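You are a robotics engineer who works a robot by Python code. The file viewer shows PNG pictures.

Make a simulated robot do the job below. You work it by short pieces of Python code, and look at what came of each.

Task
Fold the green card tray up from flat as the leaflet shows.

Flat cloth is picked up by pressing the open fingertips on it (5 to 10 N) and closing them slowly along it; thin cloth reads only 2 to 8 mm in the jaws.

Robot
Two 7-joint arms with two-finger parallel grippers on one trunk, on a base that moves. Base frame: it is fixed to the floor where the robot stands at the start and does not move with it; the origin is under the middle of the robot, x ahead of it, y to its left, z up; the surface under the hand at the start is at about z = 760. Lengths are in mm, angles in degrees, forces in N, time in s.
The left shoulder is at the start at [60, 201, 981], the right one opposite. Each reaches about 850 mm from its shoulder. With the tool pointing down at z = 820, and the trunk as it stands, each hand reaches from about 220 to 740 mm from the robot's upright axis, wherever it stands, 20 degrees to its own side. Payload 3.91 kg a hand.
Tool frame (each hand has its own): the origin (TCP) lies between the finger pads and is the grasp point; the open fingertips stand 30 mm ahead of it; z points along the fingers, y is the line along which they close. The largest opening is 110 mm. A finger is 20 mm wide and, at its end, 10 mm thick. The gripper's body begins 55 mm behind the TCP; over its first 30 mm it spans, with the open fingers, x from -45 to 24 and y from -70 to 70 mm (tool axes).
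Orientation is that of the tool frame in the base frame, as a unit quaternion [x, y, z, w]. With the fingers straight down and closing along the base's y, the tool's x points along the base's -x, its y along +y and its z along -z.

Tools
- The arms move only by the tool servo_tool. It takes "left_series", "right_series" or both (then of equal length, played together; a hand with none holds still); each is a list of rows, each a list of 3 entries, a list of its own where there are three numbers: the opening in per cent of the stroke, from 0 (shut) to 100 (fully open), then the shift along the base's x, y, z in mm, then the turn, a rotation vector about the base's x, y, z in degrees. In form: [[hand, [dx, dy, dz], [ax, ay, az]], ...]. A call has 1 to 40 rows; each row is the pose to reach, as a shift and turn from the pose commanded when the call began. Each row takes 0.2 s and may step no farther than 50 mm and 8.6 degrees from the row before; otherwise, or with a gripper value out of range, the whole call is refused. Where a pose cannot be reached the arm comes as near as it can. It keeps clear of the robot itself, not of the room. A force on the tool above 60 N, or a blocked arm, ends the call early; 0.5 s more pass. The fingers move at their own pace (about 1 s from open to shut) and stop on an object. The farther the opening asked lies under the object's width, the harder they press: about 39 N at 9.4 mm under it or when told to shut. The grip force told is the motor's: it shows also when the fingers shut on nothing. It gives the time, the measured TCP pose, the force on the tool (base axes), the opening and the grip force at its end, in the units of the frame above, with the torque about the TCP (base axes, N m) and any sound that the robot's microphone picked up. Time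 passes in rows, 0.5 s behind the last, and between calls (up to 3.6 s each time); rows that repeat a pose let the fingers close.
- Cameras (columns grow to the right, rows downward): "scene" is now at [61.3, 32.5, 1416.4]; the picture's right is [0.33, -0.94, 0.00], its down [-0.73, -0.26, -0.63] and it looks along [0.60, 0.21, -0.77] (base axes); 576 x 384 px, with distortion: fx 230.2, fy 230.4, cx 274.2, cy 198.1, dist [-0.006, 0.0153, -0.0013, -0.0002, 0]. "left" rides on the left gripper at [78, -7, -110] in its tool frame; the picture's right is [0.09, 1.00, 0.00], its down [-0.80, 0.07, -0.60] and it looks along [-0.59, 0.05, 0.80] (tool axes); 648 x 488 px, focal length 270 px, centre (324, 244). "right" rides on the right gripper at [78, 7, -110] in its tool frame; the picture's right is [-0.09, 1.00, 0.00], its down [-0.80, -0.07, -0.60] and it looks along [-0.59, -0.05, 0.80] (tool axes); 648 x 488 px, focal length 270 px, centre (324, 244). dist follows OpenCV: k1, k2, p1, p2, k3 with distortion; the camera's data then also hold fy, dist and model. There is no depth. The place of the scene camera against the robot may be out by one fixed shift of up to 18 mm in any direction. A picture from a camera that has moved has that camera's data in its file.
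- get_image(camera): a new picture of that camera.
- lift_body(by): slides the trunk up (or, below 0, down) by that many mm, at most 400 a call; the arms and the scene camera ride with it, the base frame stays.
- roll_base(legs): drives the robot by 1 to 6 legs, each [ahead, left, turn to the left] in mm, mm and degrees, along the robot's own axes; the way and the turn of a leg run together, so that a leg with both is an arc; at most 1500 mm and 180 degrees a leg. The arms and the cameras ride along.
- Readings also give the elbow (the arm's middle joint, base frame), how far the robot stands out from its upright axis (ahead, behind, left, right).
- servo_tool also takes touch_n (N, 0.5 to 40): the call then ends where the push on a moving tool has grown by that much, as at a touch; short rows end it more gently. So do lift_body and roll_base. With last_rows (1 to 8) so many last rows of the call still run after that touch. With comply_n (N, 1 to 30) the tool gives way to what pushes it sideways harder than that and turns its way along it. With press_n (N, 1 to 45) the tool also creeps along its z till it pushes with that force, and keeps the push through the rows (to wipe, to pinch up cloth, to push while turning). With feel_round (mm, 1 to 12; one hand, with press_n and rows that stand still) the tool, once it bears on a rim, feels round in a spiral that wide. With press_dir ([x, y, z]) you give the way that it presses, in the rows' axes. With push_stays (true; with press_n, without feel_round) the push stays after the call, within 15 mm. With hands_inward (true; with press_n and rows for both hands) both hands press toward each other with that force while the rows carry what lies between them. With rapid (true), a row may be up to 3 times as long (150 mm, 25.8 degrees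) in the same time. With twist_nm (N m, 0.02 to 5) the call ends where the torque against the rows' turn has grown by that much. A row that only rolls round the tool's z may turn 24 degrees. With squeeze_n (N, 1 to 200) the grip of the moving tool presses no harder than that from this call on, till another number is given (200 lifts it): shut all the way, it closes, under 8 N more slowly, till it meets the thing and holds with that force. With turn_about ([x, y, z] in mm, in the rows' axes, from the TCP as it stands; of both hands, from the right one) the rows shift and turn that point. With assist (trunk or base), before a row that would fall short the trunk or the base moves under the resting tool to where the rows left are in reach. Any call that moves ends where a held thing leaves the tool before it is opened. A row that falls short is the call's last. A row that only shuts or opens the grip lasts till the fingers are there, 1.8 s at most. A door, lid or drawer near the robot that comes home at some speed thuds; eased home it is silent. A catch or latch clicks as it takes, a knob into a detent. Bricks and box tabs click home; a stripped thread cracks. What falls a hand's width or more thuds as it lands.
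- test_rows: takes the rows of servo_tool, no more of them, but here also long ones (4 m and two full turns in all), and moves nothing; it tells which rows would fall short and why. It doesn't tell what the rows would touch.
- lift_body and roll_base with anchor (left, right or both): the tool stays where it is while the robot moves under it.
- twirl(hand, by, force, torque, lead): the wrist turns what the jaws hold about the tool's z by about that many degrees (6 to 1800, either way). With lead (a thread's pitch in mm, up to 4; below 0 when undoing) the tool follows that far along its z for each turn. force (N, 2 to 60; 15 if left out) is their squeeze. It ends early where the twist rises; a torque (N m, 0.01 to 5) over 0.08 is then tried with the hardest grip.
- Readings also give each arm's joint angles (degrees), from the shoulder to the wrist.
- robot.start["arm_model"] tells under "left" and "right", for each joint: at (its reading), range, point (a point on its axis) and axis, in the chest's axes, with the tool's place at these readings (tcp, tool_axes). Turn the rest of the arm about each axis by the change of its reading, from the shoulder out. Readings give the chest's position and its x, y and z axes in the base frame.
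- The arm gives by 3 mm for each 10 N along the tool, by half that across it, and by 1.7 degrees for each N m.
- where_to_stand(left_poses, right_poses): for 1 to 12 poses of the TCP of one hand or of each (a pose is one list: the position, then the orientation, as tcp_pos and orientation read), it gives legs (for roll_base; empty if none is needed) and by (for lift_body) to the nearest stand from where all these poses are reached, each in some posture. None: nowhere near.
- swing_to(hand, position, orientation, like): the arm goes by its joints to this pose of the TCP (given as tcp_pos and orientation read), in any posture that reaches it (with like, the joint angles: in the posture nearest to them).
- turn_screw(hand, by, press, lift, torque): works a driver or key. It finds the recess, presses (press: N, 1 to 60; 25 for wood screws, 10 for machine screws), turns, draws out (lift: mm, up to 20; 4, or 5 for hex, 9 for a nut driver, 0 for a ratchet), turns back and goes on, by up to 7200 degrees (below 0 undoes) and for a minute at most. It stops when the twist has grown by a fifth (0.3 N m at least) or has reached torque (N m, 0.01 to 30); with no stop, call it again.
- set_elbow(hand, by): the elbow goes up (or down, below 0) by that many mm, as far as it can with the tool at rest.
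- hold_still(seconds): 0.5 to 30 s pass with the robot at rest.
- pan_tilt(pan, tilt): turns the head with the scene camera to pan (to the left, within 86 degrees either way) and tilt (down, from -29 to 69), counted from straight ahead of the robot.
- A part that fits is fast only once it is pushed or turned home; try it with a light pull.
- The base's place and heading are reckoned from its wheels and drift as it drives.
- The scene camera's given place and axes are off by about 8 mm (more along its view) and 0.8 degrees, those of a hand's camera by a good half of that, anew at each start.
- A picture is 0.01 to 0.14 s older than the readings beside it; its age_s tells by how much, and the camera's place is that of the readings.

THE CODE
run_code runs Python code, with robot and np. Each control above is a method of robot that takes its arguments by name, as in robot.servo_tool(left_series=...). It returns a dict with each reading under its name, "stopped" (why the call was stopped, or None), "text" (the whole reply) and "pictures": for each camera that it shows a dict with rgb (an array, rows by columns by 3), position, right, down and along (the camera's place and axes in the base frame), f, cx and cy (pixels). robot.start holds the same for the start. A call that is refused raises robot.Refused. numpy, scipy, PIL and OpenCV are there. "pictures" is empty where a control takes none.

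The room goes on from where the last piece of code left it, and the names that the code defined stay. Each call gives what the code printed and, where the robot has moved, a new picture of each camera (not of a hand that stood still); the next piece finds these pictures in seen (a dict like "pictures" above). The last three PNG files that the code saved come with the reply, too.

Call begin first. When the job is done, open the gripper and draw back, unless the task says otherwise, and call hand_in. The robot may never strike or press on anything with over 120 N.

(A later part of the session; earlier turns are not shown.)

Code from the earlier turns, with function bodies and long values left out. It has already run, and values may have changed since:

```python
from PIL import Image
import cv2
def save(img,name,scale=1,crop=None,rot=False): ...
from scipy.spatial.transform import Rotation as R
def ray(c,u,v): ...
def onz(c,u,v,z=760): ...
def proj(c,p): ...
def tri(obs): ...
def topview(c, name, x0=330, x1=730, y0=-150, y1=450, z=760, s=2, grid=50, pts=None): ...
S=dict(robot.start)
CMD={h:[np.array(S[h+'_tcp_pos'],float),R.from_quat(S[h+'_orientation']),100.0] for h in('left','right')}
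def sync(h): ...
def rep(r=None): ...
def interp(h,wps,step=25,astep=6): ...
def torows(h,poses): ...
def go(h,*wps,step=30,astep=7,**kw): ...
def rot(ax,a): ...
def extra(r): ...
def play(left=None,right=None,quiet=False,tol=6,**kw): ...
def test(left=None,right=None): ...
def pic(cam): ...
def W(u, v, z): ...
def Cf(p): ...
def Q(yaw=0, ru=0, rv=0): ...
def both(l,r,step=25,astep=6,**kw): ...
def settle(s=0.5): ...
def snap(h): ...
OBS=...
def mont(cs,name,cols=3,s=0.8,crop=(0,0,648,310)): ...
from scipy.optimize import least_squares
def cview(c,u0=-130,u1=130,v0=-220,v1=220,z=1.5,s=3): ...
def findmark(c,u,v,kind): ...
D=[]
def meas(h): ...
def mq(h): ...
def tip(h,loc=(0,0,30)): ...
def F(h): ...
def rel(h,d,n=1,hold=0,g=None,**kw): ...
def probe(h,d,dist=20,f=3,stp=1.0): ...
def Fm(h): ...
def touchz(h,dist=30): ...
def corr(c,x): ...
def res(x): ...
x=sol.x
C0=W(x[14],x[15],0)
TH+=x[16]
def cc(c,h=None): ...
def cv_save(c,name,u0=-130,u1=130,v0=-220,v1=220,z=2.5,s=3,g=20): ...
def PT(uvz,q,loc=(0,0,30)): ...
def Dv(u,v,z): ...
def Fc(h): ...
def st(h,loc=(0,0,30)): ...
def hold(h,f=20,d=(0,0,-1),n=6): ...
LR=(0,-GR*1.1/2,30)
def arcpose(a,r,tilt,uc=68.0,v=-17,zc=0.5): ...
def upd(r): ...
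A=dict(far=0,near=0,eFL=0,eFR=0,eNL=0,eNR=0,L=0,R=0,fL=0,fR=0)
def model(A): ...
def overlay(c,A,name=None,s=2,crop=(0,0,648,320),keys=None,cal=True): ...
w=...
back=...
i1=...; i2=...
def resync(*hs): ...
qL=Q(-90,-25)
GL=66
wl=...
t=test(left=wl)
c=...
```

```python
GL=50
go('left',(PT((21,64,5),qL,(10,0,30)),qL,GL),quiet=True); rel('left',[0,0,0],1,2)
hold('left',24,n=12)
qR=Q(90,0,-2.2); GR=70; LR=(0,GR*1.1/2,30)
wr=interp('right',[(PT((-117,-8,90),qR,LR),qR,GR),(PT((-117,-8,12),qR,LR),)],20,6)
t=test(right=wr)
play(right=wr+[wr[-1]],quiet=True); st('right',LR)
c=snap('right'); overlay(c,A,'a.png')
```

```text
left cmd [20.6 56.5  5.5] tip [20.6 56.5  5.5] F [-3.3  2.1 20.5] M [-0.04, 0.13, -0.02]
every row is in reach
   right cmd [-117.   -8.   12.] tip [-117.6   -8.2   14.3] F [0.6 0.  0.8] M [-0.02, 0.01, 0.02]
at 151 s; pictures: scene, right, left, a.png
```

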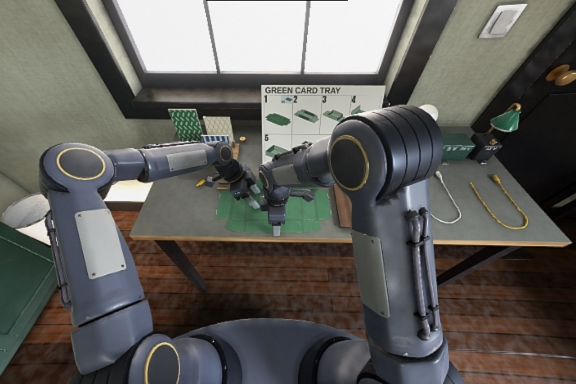

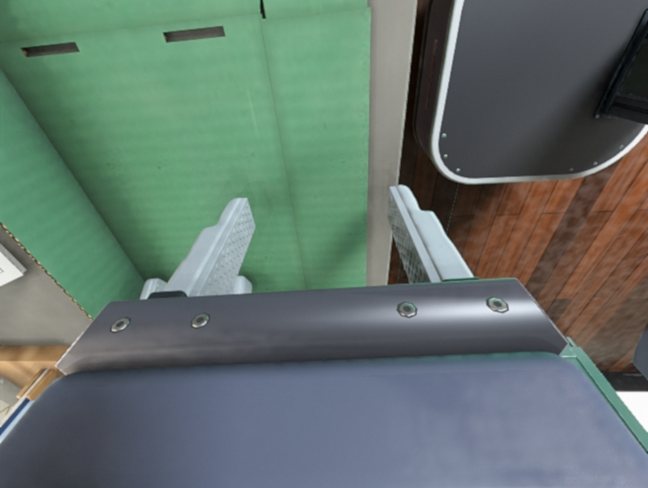

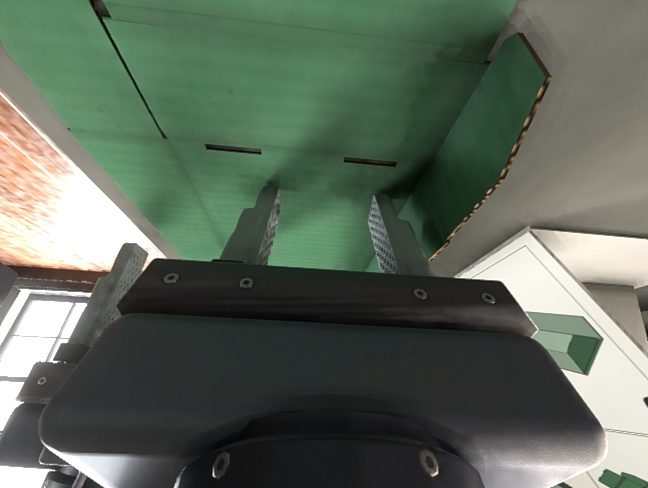

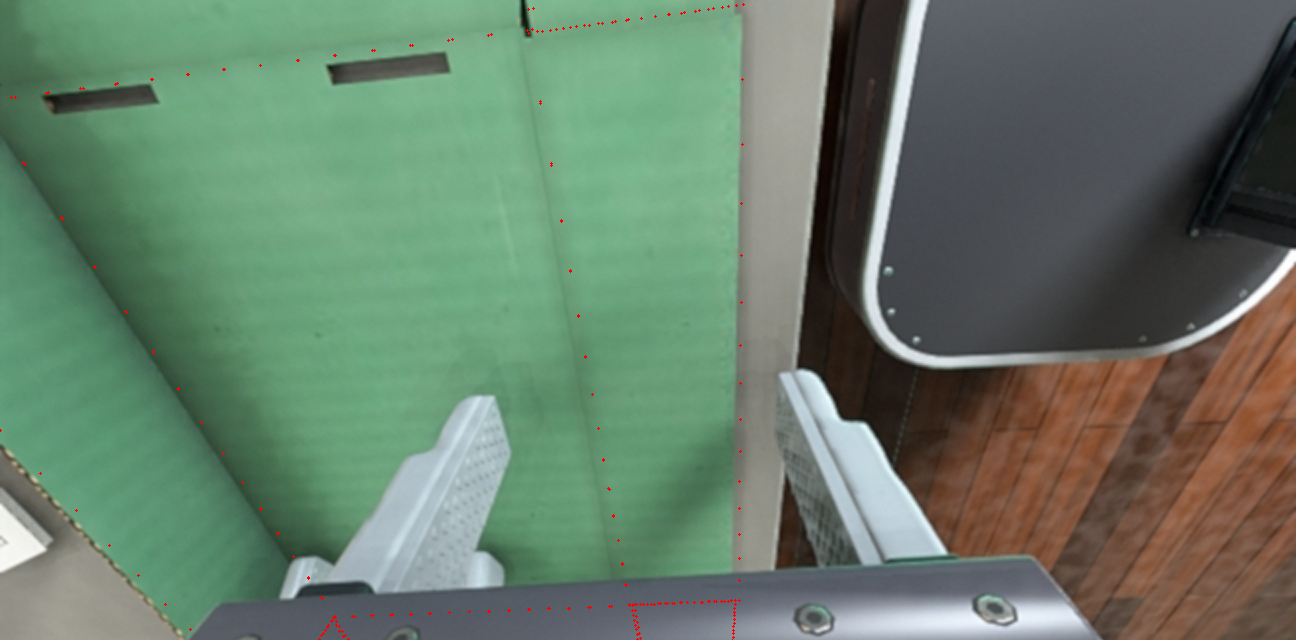

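```python
def seat(h,loc,dirv,fz=1.5,fe=3.0,nmax=14):
    for i in range(12):
        if Fc(h)[2]>fz: break
        rel(h,[0,0,-0.6],1,2)
    st(h,loc)
    d=np.array(dirv,float)
    for i in range(nmax):
        rel(h,Dv(*d),1,2); st(h,loc)
        f=Fc(h)
        if -f@d-max(f[2],0)>fe: return True
    return False
go('right',(PT((-115,-8,0.5),qR,LR),),step=4,quiet=True); rel('right',[0,0,0],1,2); st('right',LR)
print(seat('right',LR,(1,0,0)))
```

```text
right cmd [-115.    -8.     0.5] tip [-113.7   -8.4    2.5] F [ 0.1 -0.   0.1] M [0.0, -0.01, -0.02]
   right cmd [-115.    -8.    -2.5] tip [-115.3   -9.    -0. ] F [-1.5  1.5  5.5] M [-0.04, 0.32, -0.06]
   right cmd [-114.    -8.    -2.5] tip [-115.1   -9.    -0.1] F [-2.9  1.4  3.8] M [-0.03, 0.31, -0.08]
   right cmd [-113.    -8.    -2.5] tip [-111.8   -8.     0.9] F [-3.9 -0.   3.7] M [-0.06, 0.22, -0.05]
   right cmd [-112.    -8.    -2.5] tip [-112.1   -8.    -0.6] F [-4.3 -0.1  3.7] M [-0.08, 0.29, -0.03]
   right cmd [-111.    -8.    -2.5] tip [-112.1   -8.    -0.6] F [-3.7 -0.1  3.9] M [-0.07, 0.33, -0.01]
   right cmd [-110.    -8.    -2.5] tip [-111.3   -9.     1. ] F [-3.7  1.   4. ] M [-0.07, 0.34, -0.02]
   right cmd [-109.    -8.    -2.5] tip [-110.8   -9.2    1. ] F [-4.2 -0.1  5. ] M [-0.07, 0.38, 0.01]
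   right cmd [-108.    -8.    -2.5] tip [-109.9   -8.7   -0.3] F [-4.2 -0.   4.9] M [-0.09, 0.37, 0.02]
   right cmd [-107.    -8.    -2.5] tip [-108.1   -9.2    0.1] F [-5.2 -0.4  4.6] M [-0.07, 0.36, 0.0]
   right cmd [-106.    -8.    -2.5] tip [-107.9   -9.2    0.1] F [-4.9 -0.4  4.7] M [-0.09, 0.37, 0.0]
   right cmd [-105.    -8.    -2.5] tip [-107.   -8.    0.] F [-6.3 -0.7  4.8] M [-0.07, 0.42, 0.03]
   right cmd [-104.    -8.    -2.5] tip [-106.8   -8.    -0.1] F [-6.8 -0.5  4.9] M [-0.09, 0.43, 0.01]
   right cmd [-103.    -8.    -2.5] tip [-106.5   -8.    -0.1] F [-9.  -1.1  5. ] M [-0.08, 0.5, 0.01]
True
at 166 s; pictures: scene, right
```

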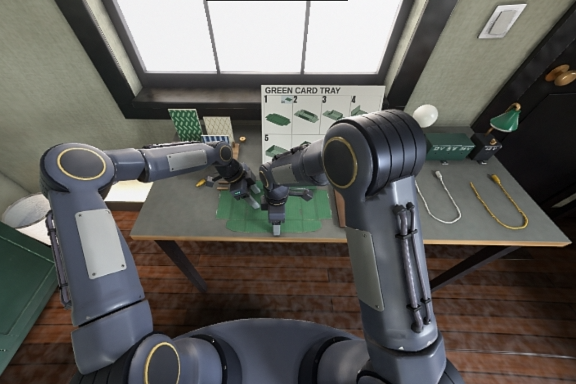

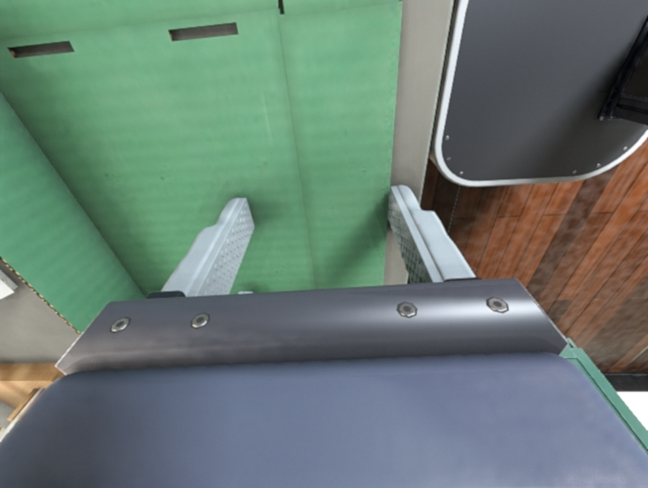

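```python
p0=CMD['right'][0]+Dv(-1.2,0,1.3)
w=[(p0+Dv(46*(1-np.cos(np.radians(a))),0,44*np.sin(np.radians(a))),qR,GR) for a in (0,5,10,15,20,25,30,30)]
play(right=w,quiet=True); st('right',LR); st('left')
```

```text
right cmd [-98.   -8.   20.8] tip [-95.9  -8.4  21.8] F [ 0.4 -0.3  0.6] M [-0.02, 0.0, 0.0]
   left cmd [20.6 56.5  5.5] tip [21.1 55.9  5.3] F [-2.1  1.4 22.4] M [-0.05, 0.15, 0.12]
at 167 s; pictures: scene, right
```

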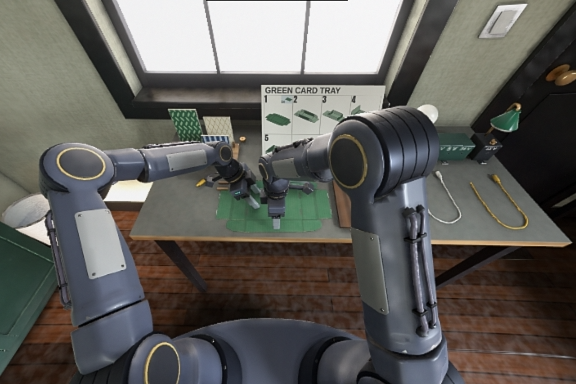

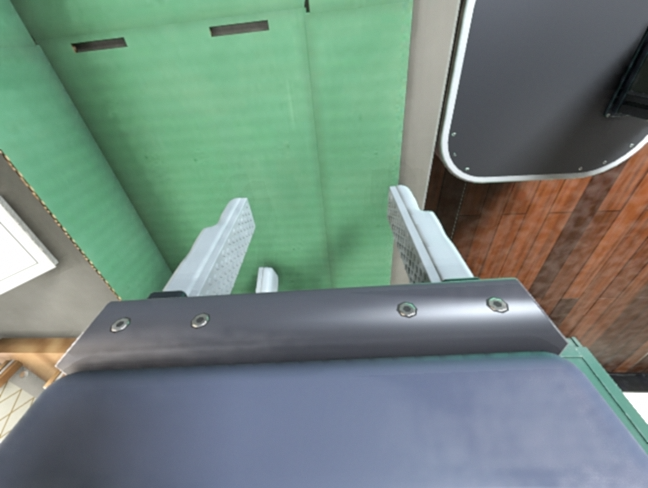

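```python
c=snap('right'); overlay(c,A,'a.png')
go('right',(PT((-112,-8,15),qR,LR),),(PT((-112,-8,-1.0),qR,LR),),step=5,quiet=True); rel('right',[0,0,0],1,2); st('right',LR)
print(seat('right',LR,(0.8,0,0),fz=0.9,fe=3.0))
```

```text
right cmd [-112.   -8.   -1.] tip [-111.4   -7.6    0.3] F [1.  1.6 2.1] M [0.02, 0.1, -0.07]
   right cmd [-112.   -8.   -1.] tip [-111.4   -7.6    0.3] F [1.  1.6 2.1] M [0.02, 0.1, -0.07]
   right cmd [-111.2   -8.    -1. ] tip [-111.3   -7.5    0.4] F [-0.2 -0.2  1.6] M [0.0, 0.11, 0.01]
   right cmd [-110.4   -8.    -1. ] tip [-111.2   -7.5    0.2] F [-3.  -0.3  3.7] M [-0.07, 0.24, 0.02]
   right cmd [-109.6   -8.    -1. ] tip [-111.2   -7.5    0.2] F [-1.8 -0.9  4.3] M [-0.05, 0.27, 0.03]
   right cmd [-108.8   -8.    -1. ] tip [-110.3   -8.8   -0.6] F [-2.2  0.8  2.5] M [-0.03, -0.06, -0.03]
   right cmd [-108.   -8.   -1.] tip [-108.1   -6.9    0. ] F [-1. -0.  2.] M [-0.02, 0.11, -0.02]
   right cmd [-107.2   -8.    -1. ] tip [-105.7   -8.1    1.5] F [-1.3 -0.4  1.7] M [-0.05, 0.05, 0.02]
   right cmd [-106.4   -8.    -1. ] tip [-105.7   -8.1    1.4] F [-0.6 -0.4  1.3] M [-0.04, 0.05, -0.01]
   right cmd [-105.6   -8.    -1. ] tip [-105.3   -8.2    1.5] F [-2.9  0.9  0.7] M [-0.04, 0.12, -0.03]
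   right cmd [-104.8   -8.    -1. ] tip [-105.   -7.    0.] F [-3.1  1.1  0.9] M [0.03, 0.14, -0.09]
   right cmd [-104.   -8.   -1.] tip [-104.7   -7.1    0. ] F [-5.1  0.7  1.8] M [0.01, 0.23, -0.05]
   right cmd [-103.2   -8.    -1. ] tip [-105.8   -7.8    0.3] F [-7.2  0.5  2.2] M [0.0, 0.31, -0.06]
True
at 178 s; pictures: scene, right, a.png
```

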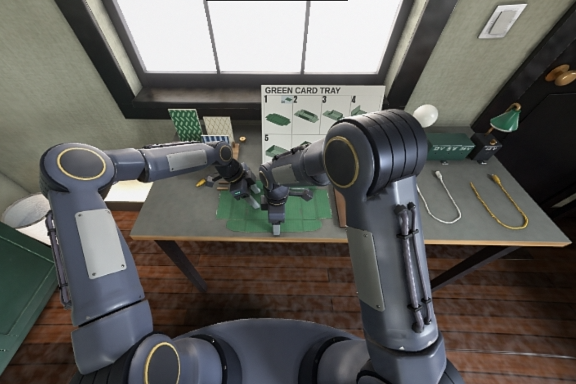

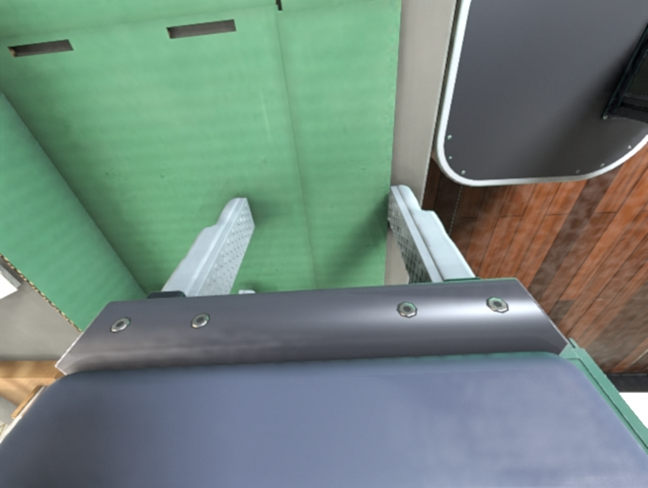

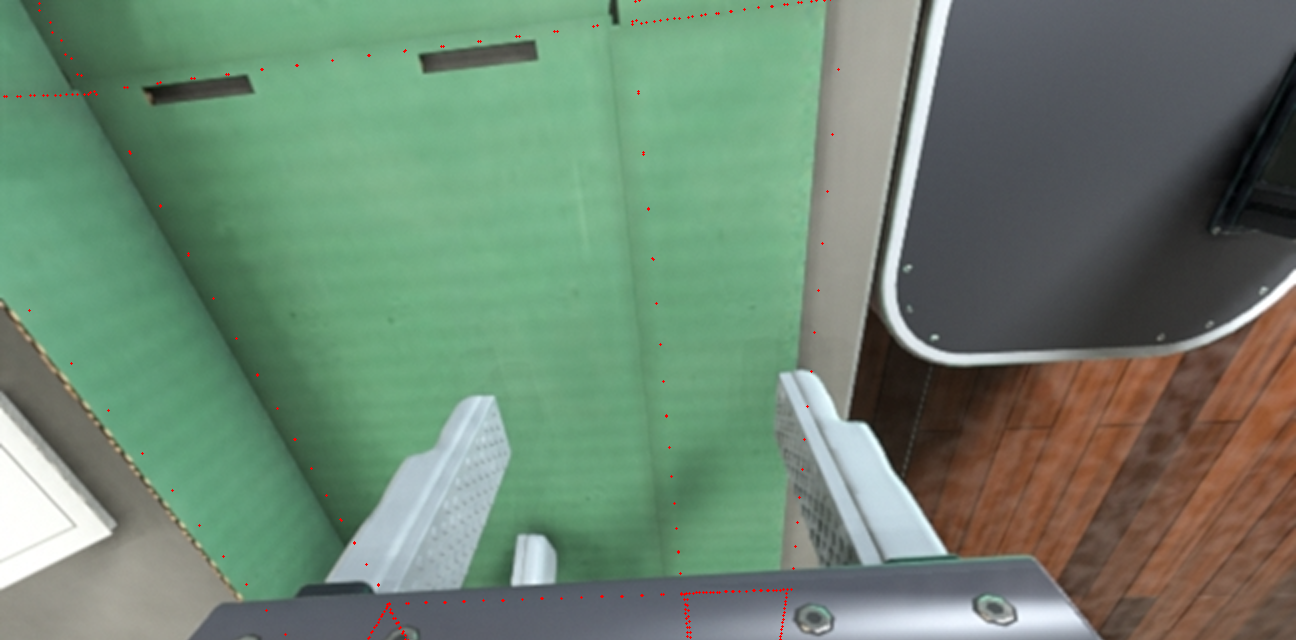

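```python
p0=CMD['right'][0]+Dv(-0.3,0,0)
w=[(p0+Dv(46*(1-np.cos(np.radians(a))),0,44*np.sin(np.radians(a))),qR,GR) for a in (5,10,15,20,25,30,30)]
play(right=w,quiet=True); st('right',LR); st('left')
```

```text
right cmd [-97.3  -8.   21. ] tip [-99.7  -7.5  22.3] F [-6.3 -0.8 -0.2] M [-0.03, 0.14, 0.07]
   left cmd [20.6 56.5  5.5] tip [22.4 57.1  5.4] F [-1.8  1.4 22.6] M [-0.09, 0.14, 0.27]
at 179 s; pictures: scene, right
```

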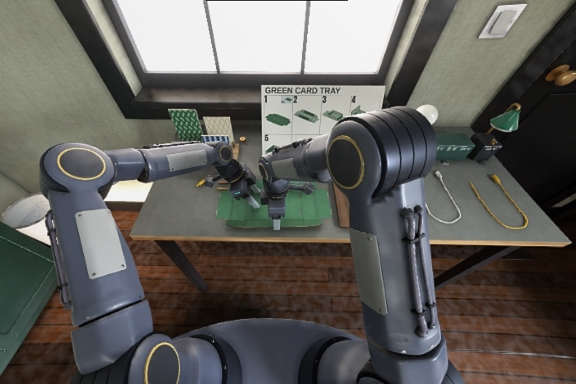

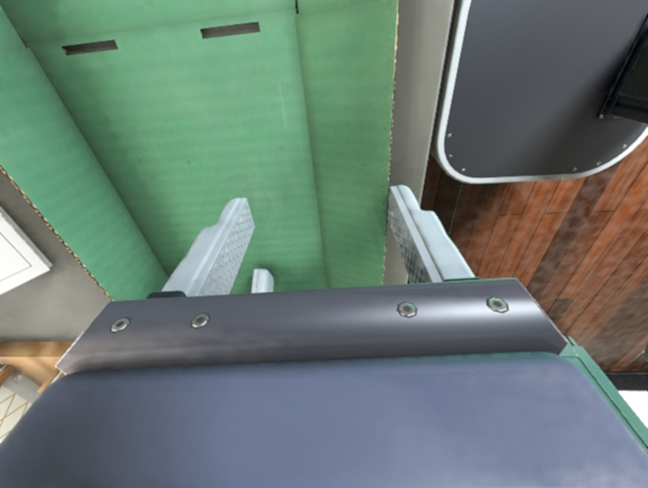

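```python
def arcn(a,r,tilt,uc=-60.8,v=-8,zc=0.5):
    q=Q(90,0,-tilt); return (PT((uc-r*np.cos(np.radians(a)),v,zc+r*np.sin(np.radians(a))),q,LR),q,GR)
w=[arcn(a,r,ti) for a,r,ti in [(35,41.8,4),(40,41.8,6),(45,41.8,8),(50,41.8,10),(55,41.6,12),(60,41.2,14),(65,40.7,16),(70,40,18),(75,39,20),(80,38,22),(85,37,24),(90,36,25)]]
w2=[arcn(a,r,ti) for a,r,ti in [(98,36,26),(106,36,27),(115,36,28),(123,36,29),(128,36,30),(132,36,30)]]
back=[arcn(a,r,ti) for a,r,ti in [(126,36,27),(120,36,24),(110,36,21),(100,36,18),(90,36,15),(80,37,12),(70,38,10),(62,40,8)]]
t=test(right=w+w2+back)
if t.startswith('every'):
    play(right=w+[w[-1]],quiet=True); st('right',LR); st('left')
    c=snap('right'); A['near']=90; i0=overlay(c,A)
    play(right=w2+[w2[-1]]*3,quiet=True); st('right',LR)
    c=snap('right'); A['near']=130; i1=overlay(c,A)
    play(right=back+[back[-1]]*3,quiet=True); st('right',LR)
    c=snap('right'); A['near']=88; i2=overlay(c,A)
    Image.fromarray(np.vstack([i1,i2])).save('a.png')
```

```text
every row is in reach
   right cmd [-60.8  -8.   36.5] tip [-61.2  -8.1  37.8] F [-1.8 -0.8  1.8] M [0.0, 0.16, -0.01]
   left cmd [20.6 56.5  5.5] tip [22.5 57.1  5.3] F [-1.2  0.7 22.7] M [-0.11, 0.16, 0.25]
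   right cmd [-36.7  -8.   27.3] tip [-36.5  -7.   28.4] F [-2.3 -0.2  2.8] M [-0.05, 0.22, -0.05]
   right cmd [-79.6  -8.   35.8] tip [-78.7  -9.8  37. ] F [-0.   0.3  0.1] M [0.03, -0.02, 0.04]
at 186 s; pictures: scene, right, a.png
```

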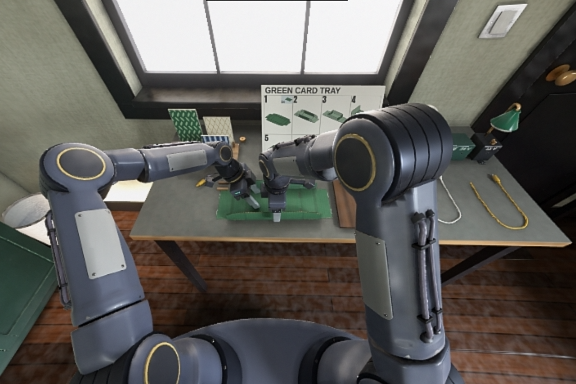

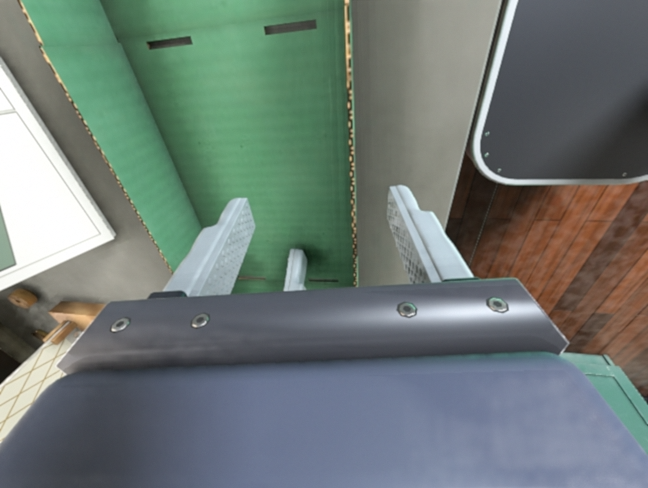

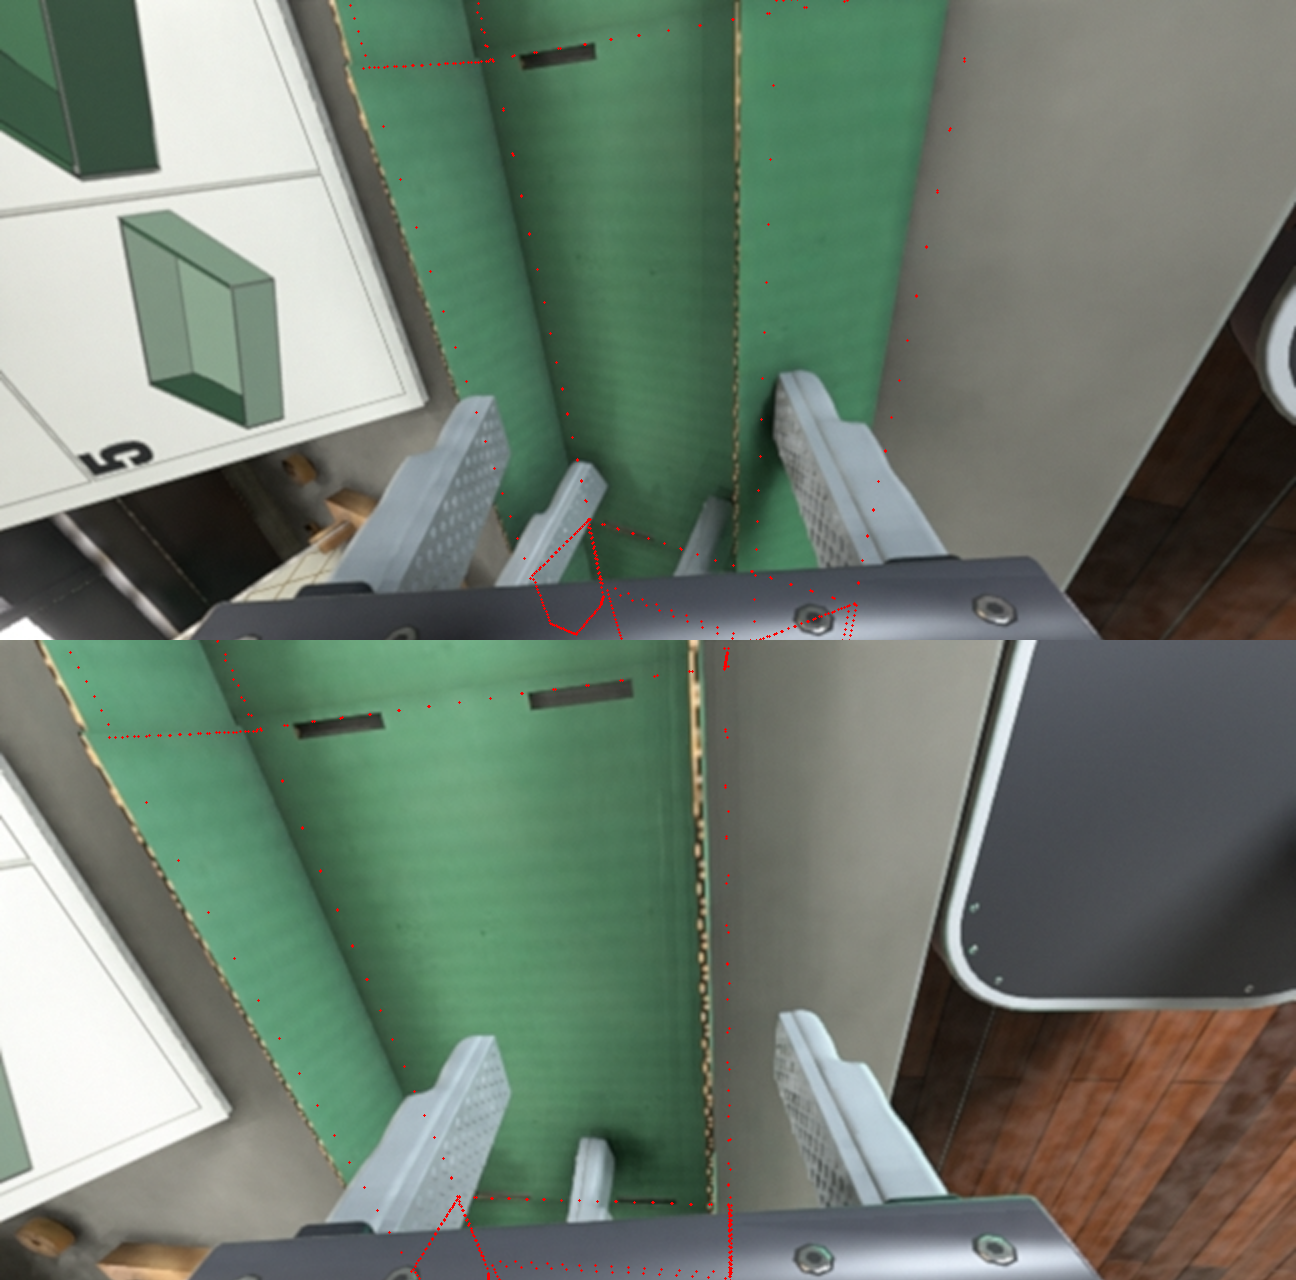

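```python
A['near']=89
go('right',(PT((-80,-8,75),Q(90,0,-5),LR),Q(90,0,-5)),(W(0,-140,120),Q(90),100),quiet=True)
rel('left',[0,0,60],5,1); resync()
go('left',(W(0,140,120),Q(-90),100),quiet=True); settle(1.0)
cl,cr=snap('left'),snap('right')
def zoom(c,x0,y0,w=60,h=60,s=10):
    a=cv2.resize(np.ascontiguousarray(c['rgb'][y0:y0+h,x0:x0+w]).astype(np.uint8),None,fx=s,fy=s,interpolation=cv2.INTER_CUBIC)
    for x in range(x0,x0+w):
        if x%10==0:
            cv2.putText(a,str(x),(int((x-x0+.5)*s)-12,12),0,0.4,(255,0,0),1)
            for y in range(y0,y0+h):
                if y%10==0: cv2.drawMarker(a,(int((x-x0+.5)*s),int((y-y0+.5)*s)),(255,0,0),cv2.MARKER_CROSS,5,1)
    for y in range(y0,y0+h):
        if y%10==0: cv2.putText(a,str(y),(0,int((y-y0+.5)*s)+4),0,0.4,(255,0,0),1)
    return a
Image.fromarray(np.vstack([np.hstack([zoom(OBS[3],185,180,s=8),zoom(OBS[13],290,175,s=8),zoom(OBS[3],395,172,s=8)]),np.hstack([zoom(OBS[2],195,172,s=8),zoom(OBS[12],297,175,s=8),zoom(OBS[2],392,182,s=8)])])).save('a.png')
```

```text
at 192 s; pictures: scene, right, left, a.png
```

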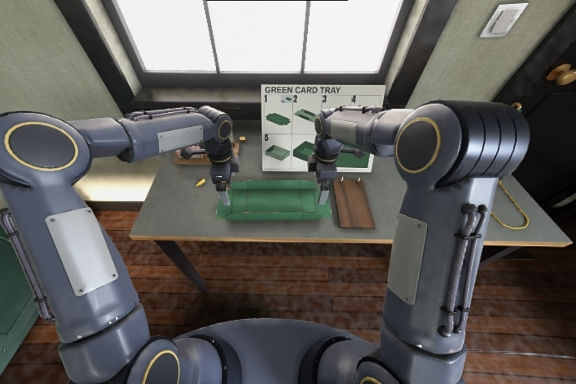

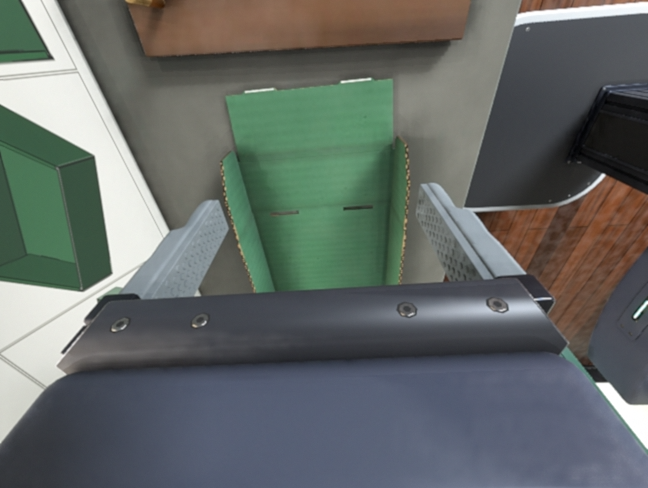

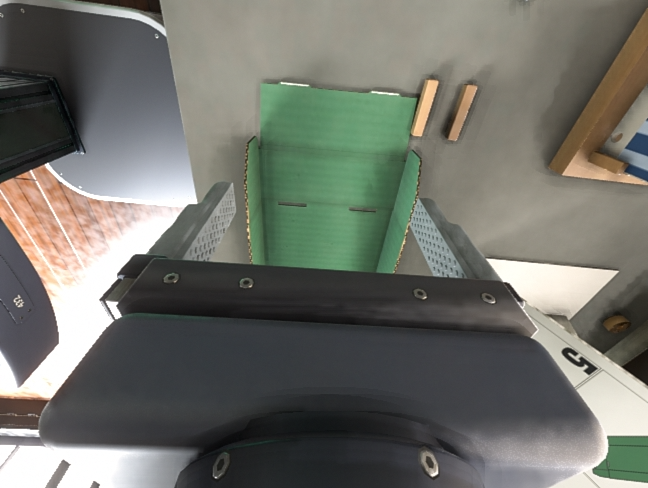

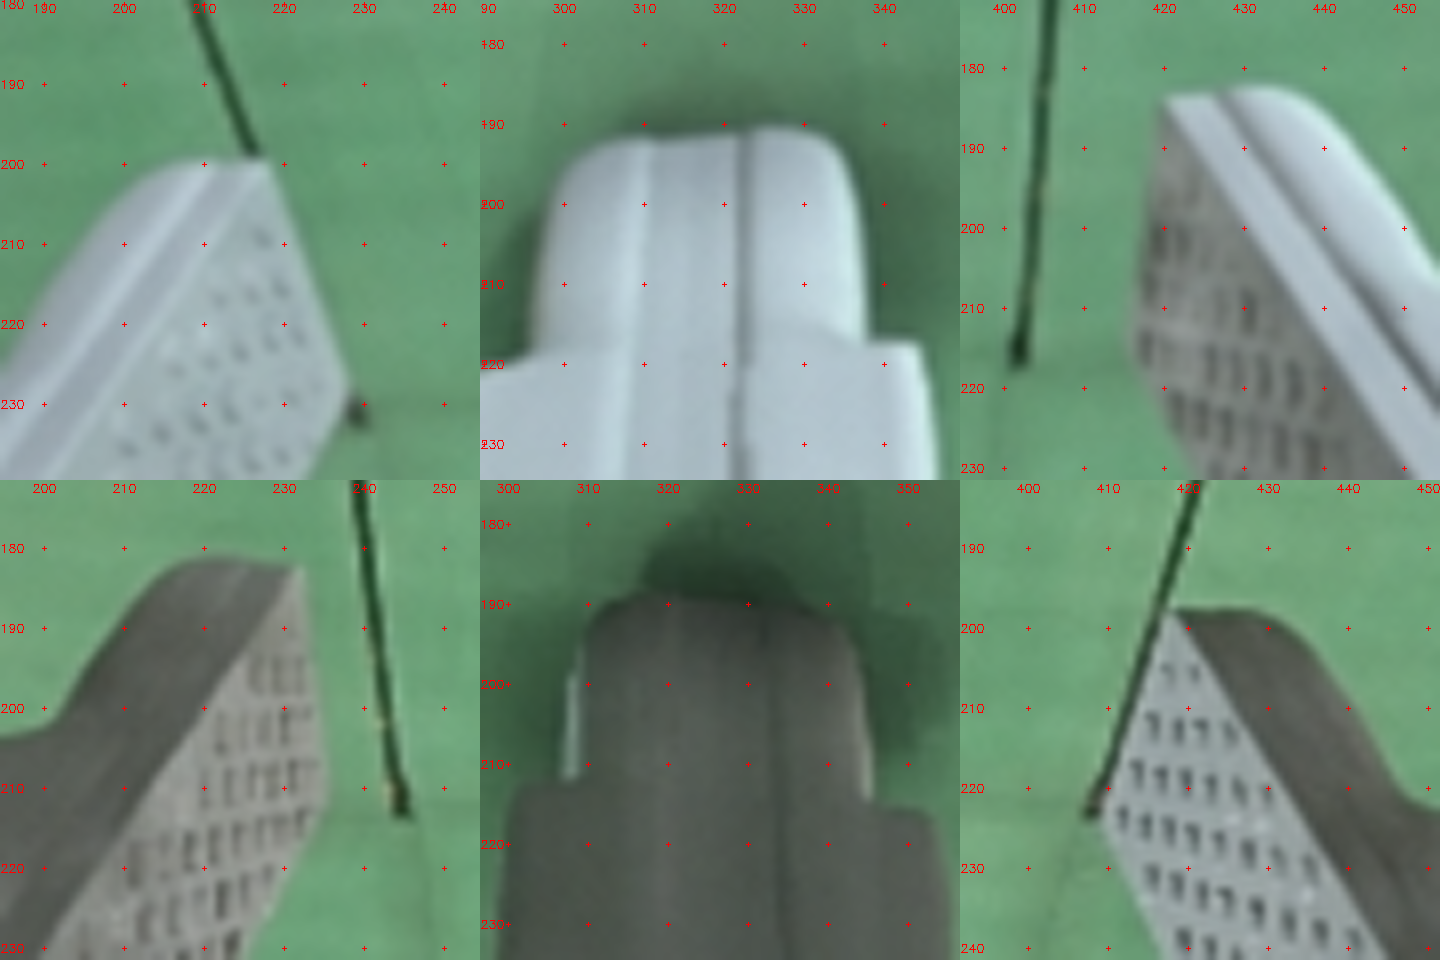

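```python
FP={'right':[((10,-55,30),(218.3,199.5)),((-10,-55,30),(228.5,228)),((10,0,30),(316.7,191.3)),((10,55,30),(420,183.5)),((-10,55,30),(415.2,213))],
    'left':[((10,-55,30),(232.2,182)),((-10,-55,30),(235.8,210)),((10,0,30),(326,189)),((10,55,30),(417.5,197.3)),((-10,55,30),(408.8,223.5))]}
def res2(x):
    out=list(res(x)); cl_={'left':x[:7],'right':x[7:14]}
    for h,i in(('left',2),('right',3)):
        c=OBS[i]; q=R.from_quat(c['tq'])
        for loc,px in FP[h]:
            out+=list((proj(corr(c,cl_[h]),c['tp']+q.apply(np.array(loc)*[x[22],1,1]))[0]-px)/0.6)
    out.append((x[22]-1)/0.05)
    return np.array(out)
x0=np.r_[x[:14],0,0,0,x[17:],1]
sol=least_squares(res2,x0,loss='soft_l1'); xx=sol.x
np.set_printoptions(precision=2); print(xx[:7],xx[7:14],xx[14:]); rr=res2(xx); print(np.sqrt((rr[:2*len(D)]**2).mean())*.7, rr[-21:-1]*.6); np.set_printoptions(precision=1)
CAL={'left':xx[:7].copy(),'right':xx[7:14].copy()}
SU,SV=xx[17],xx[18]
def locate(cs,guess=(0,0),apply=True):
    global C0,TH
    pts=[];mod=[]
    for c in cs:
        for a in(-1,1):
            for b in(-1,1):
                if np.linalg.norm(Cf(c['position'])[:2]-[0,90*b])>230: continue
                m=findmark(cc(c),SU*a+guess[0],SV*b+guess[1],'slot')
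                if m and 24<m[1][2]<31: pts.append(m[1][:2]); mod.append((SU*a,SV*b)); print('  ',c['hand'],a,b,np.array(m[1]))
    pts=np.array(pts);mod=np.array(mod)
    f=lambda y:(mod@np.array([[np.cos(y[2]),np.sin(y[2])],[-np.sin(y[2]),np.cos(y[2])]])+y[:2]-pts).ravel()
    s=least_squares(f,[0,0,0]); print('shift',s.x[:2],'rot',np.degrees(s.x[2]),'res',np.abs(s.fun).max())
    if apply: C0=W(s.x[0],s.x[1],0); TH+=np.degrees(s.x[2])
locate([cl,cr],(3,0)); print(C0,TH)
Image.fromarray(np.vstack([overlay(cl,A,s=3,crop=(150,40,520,290)),overlay(cr,A,s=3,crop=(150,40,520,290))])).save('a.png')
```

```text
[ 0.72  4.17 -7.28 -0.16 -0.26  0.01  0.04] [ 0.66  1.2   7.1  -0.39  0.15  0.2  -0.04] [  1.7    0.91   0.2   34.77  90.52  34.79 192.82  -0.65   0.94]
1.0597120436777714 [ 0.02 -0.38 -0.06 -0.1   0.23  0.4  -0.23 -0.36 -0.11 -0.11 -0.11  0.45 -0.06  0.18 -0.03  0.3  -1.08 -0.57 -0.24  0.4 ]
   left -1 1 [-28.8  90.5  28. ]
   left 1 1 [42.  90.5 29. ]
   right -1 -1 [-28.4 -89.7  27.2]
shift [6.5 0.2] rot -0.11242470069747632 res 0.6601271687489216
[580.  188.9 760. ] 9.102321958885838
at 192 s; pictures: a.png
```

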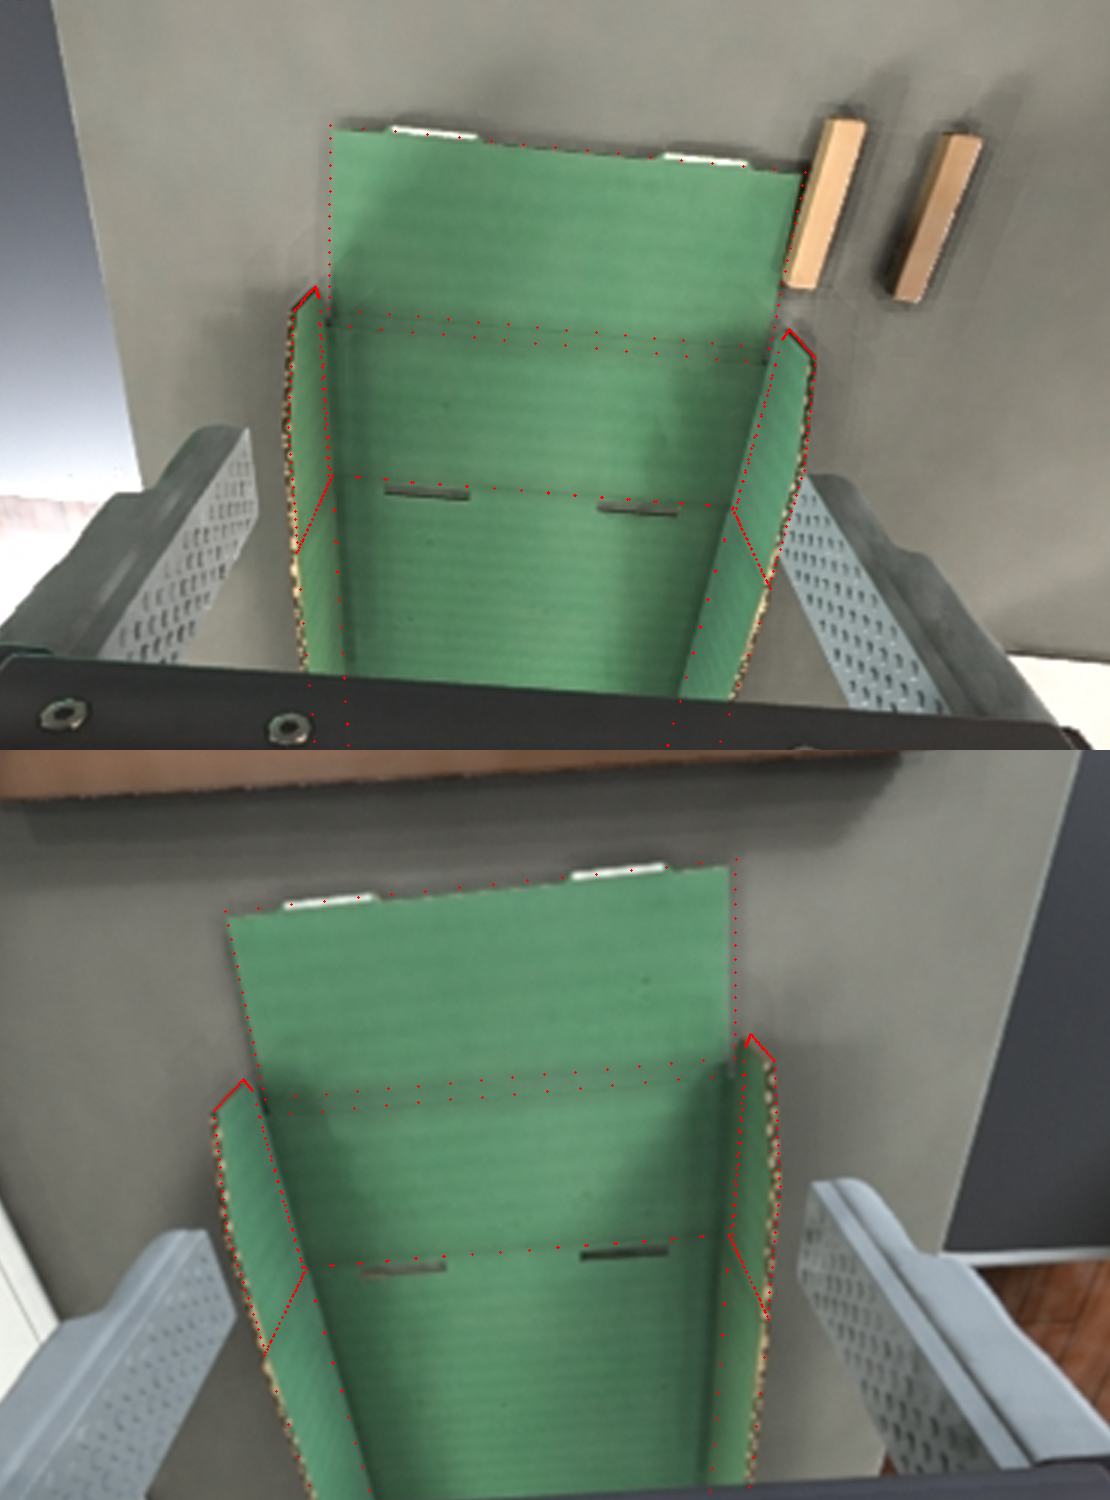

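```python
both([(W(0,20,90),Q(-90),60),(W(0,20,36),)],[(W(0,-180,130),)],quiet=True)
g=CMD['left'][2]
rows=[[g,[0,0,0],[0,0,0]]]*8
d1=Dv(-30,0,0); d2=Dv(0,18,0)
rows+=[[g,list(d1*i/10),[0,0,0]] for i in range(1,11)]+[[g,list(d1+d2*i/6),[0,0,0]] for i in range(1,7)]+[[g,list(d1+d2),[0,0,0]]]*2
r=upd(robot.servo_tool(left_series=rows,press_n=6,press_dir=[0,0,-1])); sync('left'); st('left')
rel('left',[0,0,50],5,1); resync()
C0=W(-30,18,0)
both([(W(0,140,110),Q(-90),100)],[(W(0,-140,110),)],quiet=True); settle(1.0)
cl,cr=snap('left'),snap('right'); locate([cl,cr]); print(C0,TH)
Image.fromarray(np.vstack([overlay(cl,A,s=3,crop=(150,40,520,290)),overlay(cr,A,s=3,crop=(150,40,520,290))])).save('a.png')
```

```text
left cmd [-31.5  37.4   1.9] tip [-31.5  37.4   1.9] F [-1.  -2.6  6.7] M [-0.08, -0.03, 0.02]
Traceback (most recent call last):
  File "code39", line 11, in <module>
    cl,cr=snap('left'),snap('right'); locate([cl,cr]); print(C0,TH)
                                      ~~~~~~^^^^^^^^^
  File "code38", line 28, in locate
    s=least_squares(f,[0,0,0]); print('shift',s.x[:2],'rot',np.degrees(s.x[2]),'res',np.abs(s.fun).max())
  File "code38", line 27, in <lambda>
    f=lambda y:(mod@np.array([[np.cos(y[2]),np.sin(y[2])],[-np.sin(y[2]),np.cos(y[2])]])+y[:2]-pts).ravel()
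                ~~~^~~~~~~~~~~~~~~~~~~~~~~~~~~~~~~~~~~~~~~~~~~~~~~~~~~~~~~~~~~~~~~~~~~~~
ValueError: matmul: Input operand 1 has a mismatch in its core dimension 0, with gufunc signature (n?,k),(k,m?)->(n?,m?) (size 2 is different from 0)
at 205 s; pictures: scene, right, left
```

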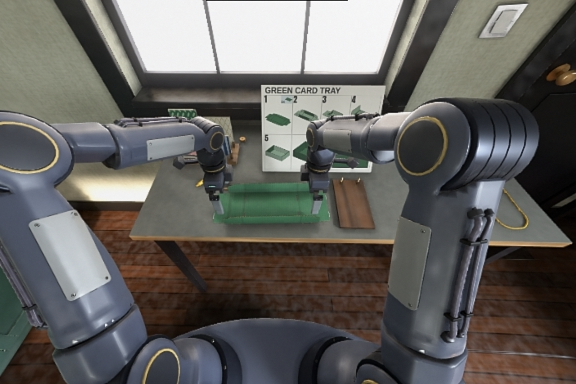

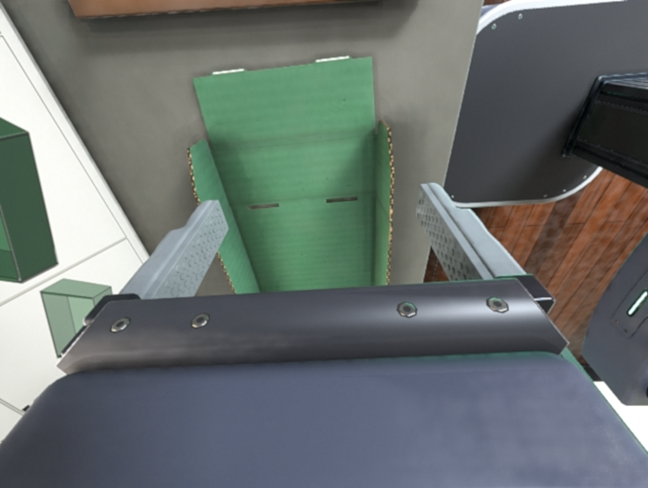

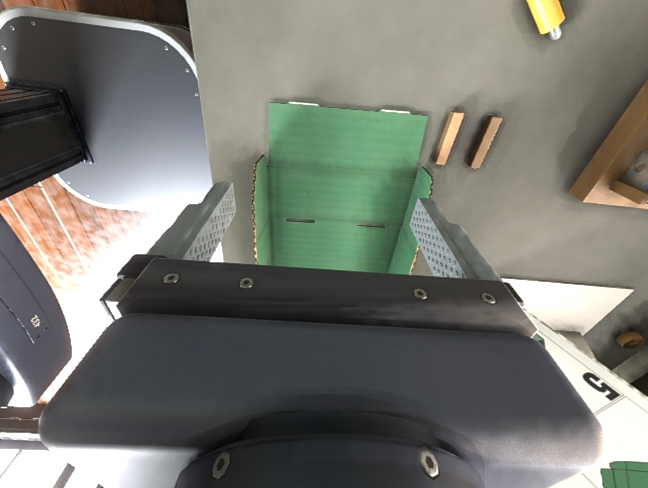

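```python
def locpx(obs,apply=True):
    # obs: (cam,(px,py),a,b)
    global C0,TH
    pts=[];mod=[]
    for c,px,a,b in obs:
        p=Cf(onz(cc(c),px[0],px[1],C0[2]+2)); m=findmark(cc(c),p[0],p[1],'slot')
        pp=m[1][:2] if m else p[:2]
        print('  ',c['hand'],a,b,p[:2],np.array(m[1]) if m else None); pts.append(pp); mod.append((SU*a,SV*b))
    pts=np.array(pts);mod=np.array(mod)
    f=lambda y:(mod@np.array([[np.cos(y[2]),np.sin(y[2])],[-np.sin(y[2]),np.cos(y[2])]])+y[:2]-pts).ravel()
    s=least_squares(f,[0,0,0]); print('shift',s.x[:2],'rot',np.degrees(s.x[2]),'res',np.abs(s.fun).max())
    if apply: C0=W(s.x[0],s.x[1],0); TH+=np.degrees(s.x[2])
locpx([(cl,(300,220),-1,1),(cl,(371,225),1,1),(cr,(264,206),1,-1),(cr,(342,200),-1,-1)]); print(C0,TH)
Image.fromarray(np.vstack([overlay(cl,A,s=3,crop=(150,40,520,290)),overlay(cr,A,s=3,crop=(150,40,520,290))])).save('a.png')
for c,px in((cr,(75,17)),(cr,(380,0)),(cl,(437,164)),(cl,(450,112)),(cl,(200,100)),(cr,(455,130))): print(Cf(onz(cc(c),*px,762)))
```

```text
left -1 1 [-18.2  78.2] [-18.7  78.1  28. ]
   left 1 1 [51.9 78.7] [52.5 78.9 28.8]
   right 1 -1 [ 54.5 -99.1] [ 56.1 -99.   28.8]
   right -1 -1 [-15.3 -98.7] [-15.4 -99.5  28.2]
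shift [ 18.6 -10.4] rot 1.0333019048426457 res 2.002247300346312
[567.6 194.7 760. ] 10.135623863728483
[ 116.8 -228.4    2. ]
[ -66.5 -216.5    2. ]
[ 80.3 153.2   2. ]
[ 77.3 193.6   2. ]
[-111.3  188.7    2. ]
[-124.  -137.2    2. ]
at 205 s; pictures: a.png
```

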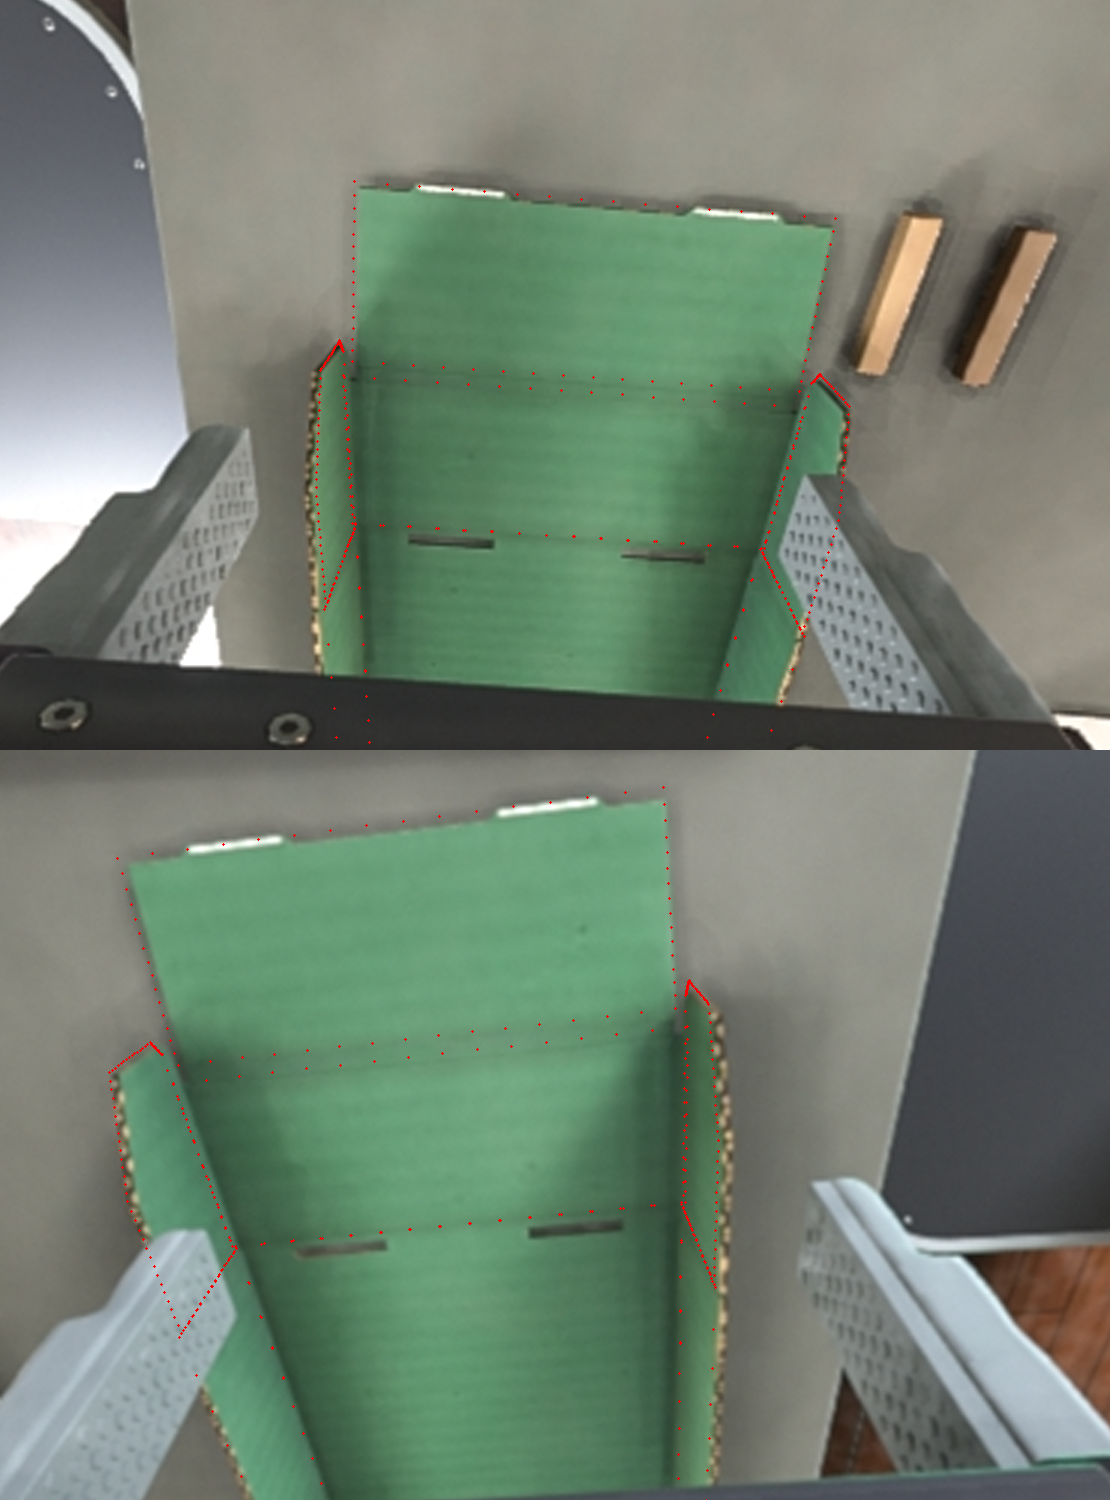

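```python
A['near']=87
qR=Q(90,15); qL=Q(-90)
both([(W(88,135,110),qL,0)],[(PT((0,-50,70),qR,(10,0,30)),qR,60),(PT((0,-50,5),qR,(10,0,30)),)],quiet=True)
hold('right',10,n=10)
def earpath(su,sv,bs,r=42,z=18,hu=10.,hv=10.):
    out=[]
    for b in bs:
        b_=np.radians(b); d=np.array([-su*np.sin(b_),sv*np.cos(b_)]); n=np.array([su*np.cos(b_),sv*np.sin(b_)])
        sup=(hu-2.5)*abs(n[0])+(hv-2.5)*abs(n[1])+2.5+1.0
        p=np.array([su*66,sv*93])+r*d+sup*n; out.append((p[0],p[1],z))
    return out
def ear(h,su,sv,bmax,q,bstart=-8,back=70,r=42,z=18):
    g=0
    ps=earpath(su,sv,np.arange(bstart,bmax,7).tolist()+[bmax],r,z)
    go(h,(PT((ps[0][0],ps[0][1],62),q),q,g),(PT(ps[0],q),),step=20,quiet=True)
    w=[(PT(p,q),q,g) for p in ps]
    play(**{h:w+[w[-1]]*3},quiet=True); st(h); c1=snap(h)
    ps=earpath(su,sv,np.arange(bmax,back,-9).tolist()+[back],r,z); w=[(PT(p,q),q,g) for p in ps]
    play(**{h:w+[w[-1]]},quiet=True); st(h)
    go(h,(PT((ps[-1][0],ps[-1][1],62),q),),quiet=True)
    return c1
c1_=ear('left',1,1,132,qL)
go('left',(W(0,150,100),),quiet=True); settle()
c=snap('left'); A['eFL']=132; i1=overlay(c1_,A); A['eFL']=90; i2=overlay(c,A)
Image.fromarray(np.vstack([i1,i2])).save('a.png')
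```

```text
right cmd [ -1.3 -41.1   3.8] tip [ -1.3 -41.1   3.8] F [-0.9  0.2  8.4] M [0.02, -0.08, 0.03]
   left cmd [25.4 75.4 18. ] tip [26.1 76.4 18.7] F [0.1 0.4 0.3] M [-0.02, 0.02, -0.01]
   left cmd [ 31.  119.7  18. ] tip [ 30.7 119.5  18.7] F [0.4 0.7 0.6] M [-0.02, -0.02, -0.04]
at 219 s; pictures: scene, right, left, a.png
```

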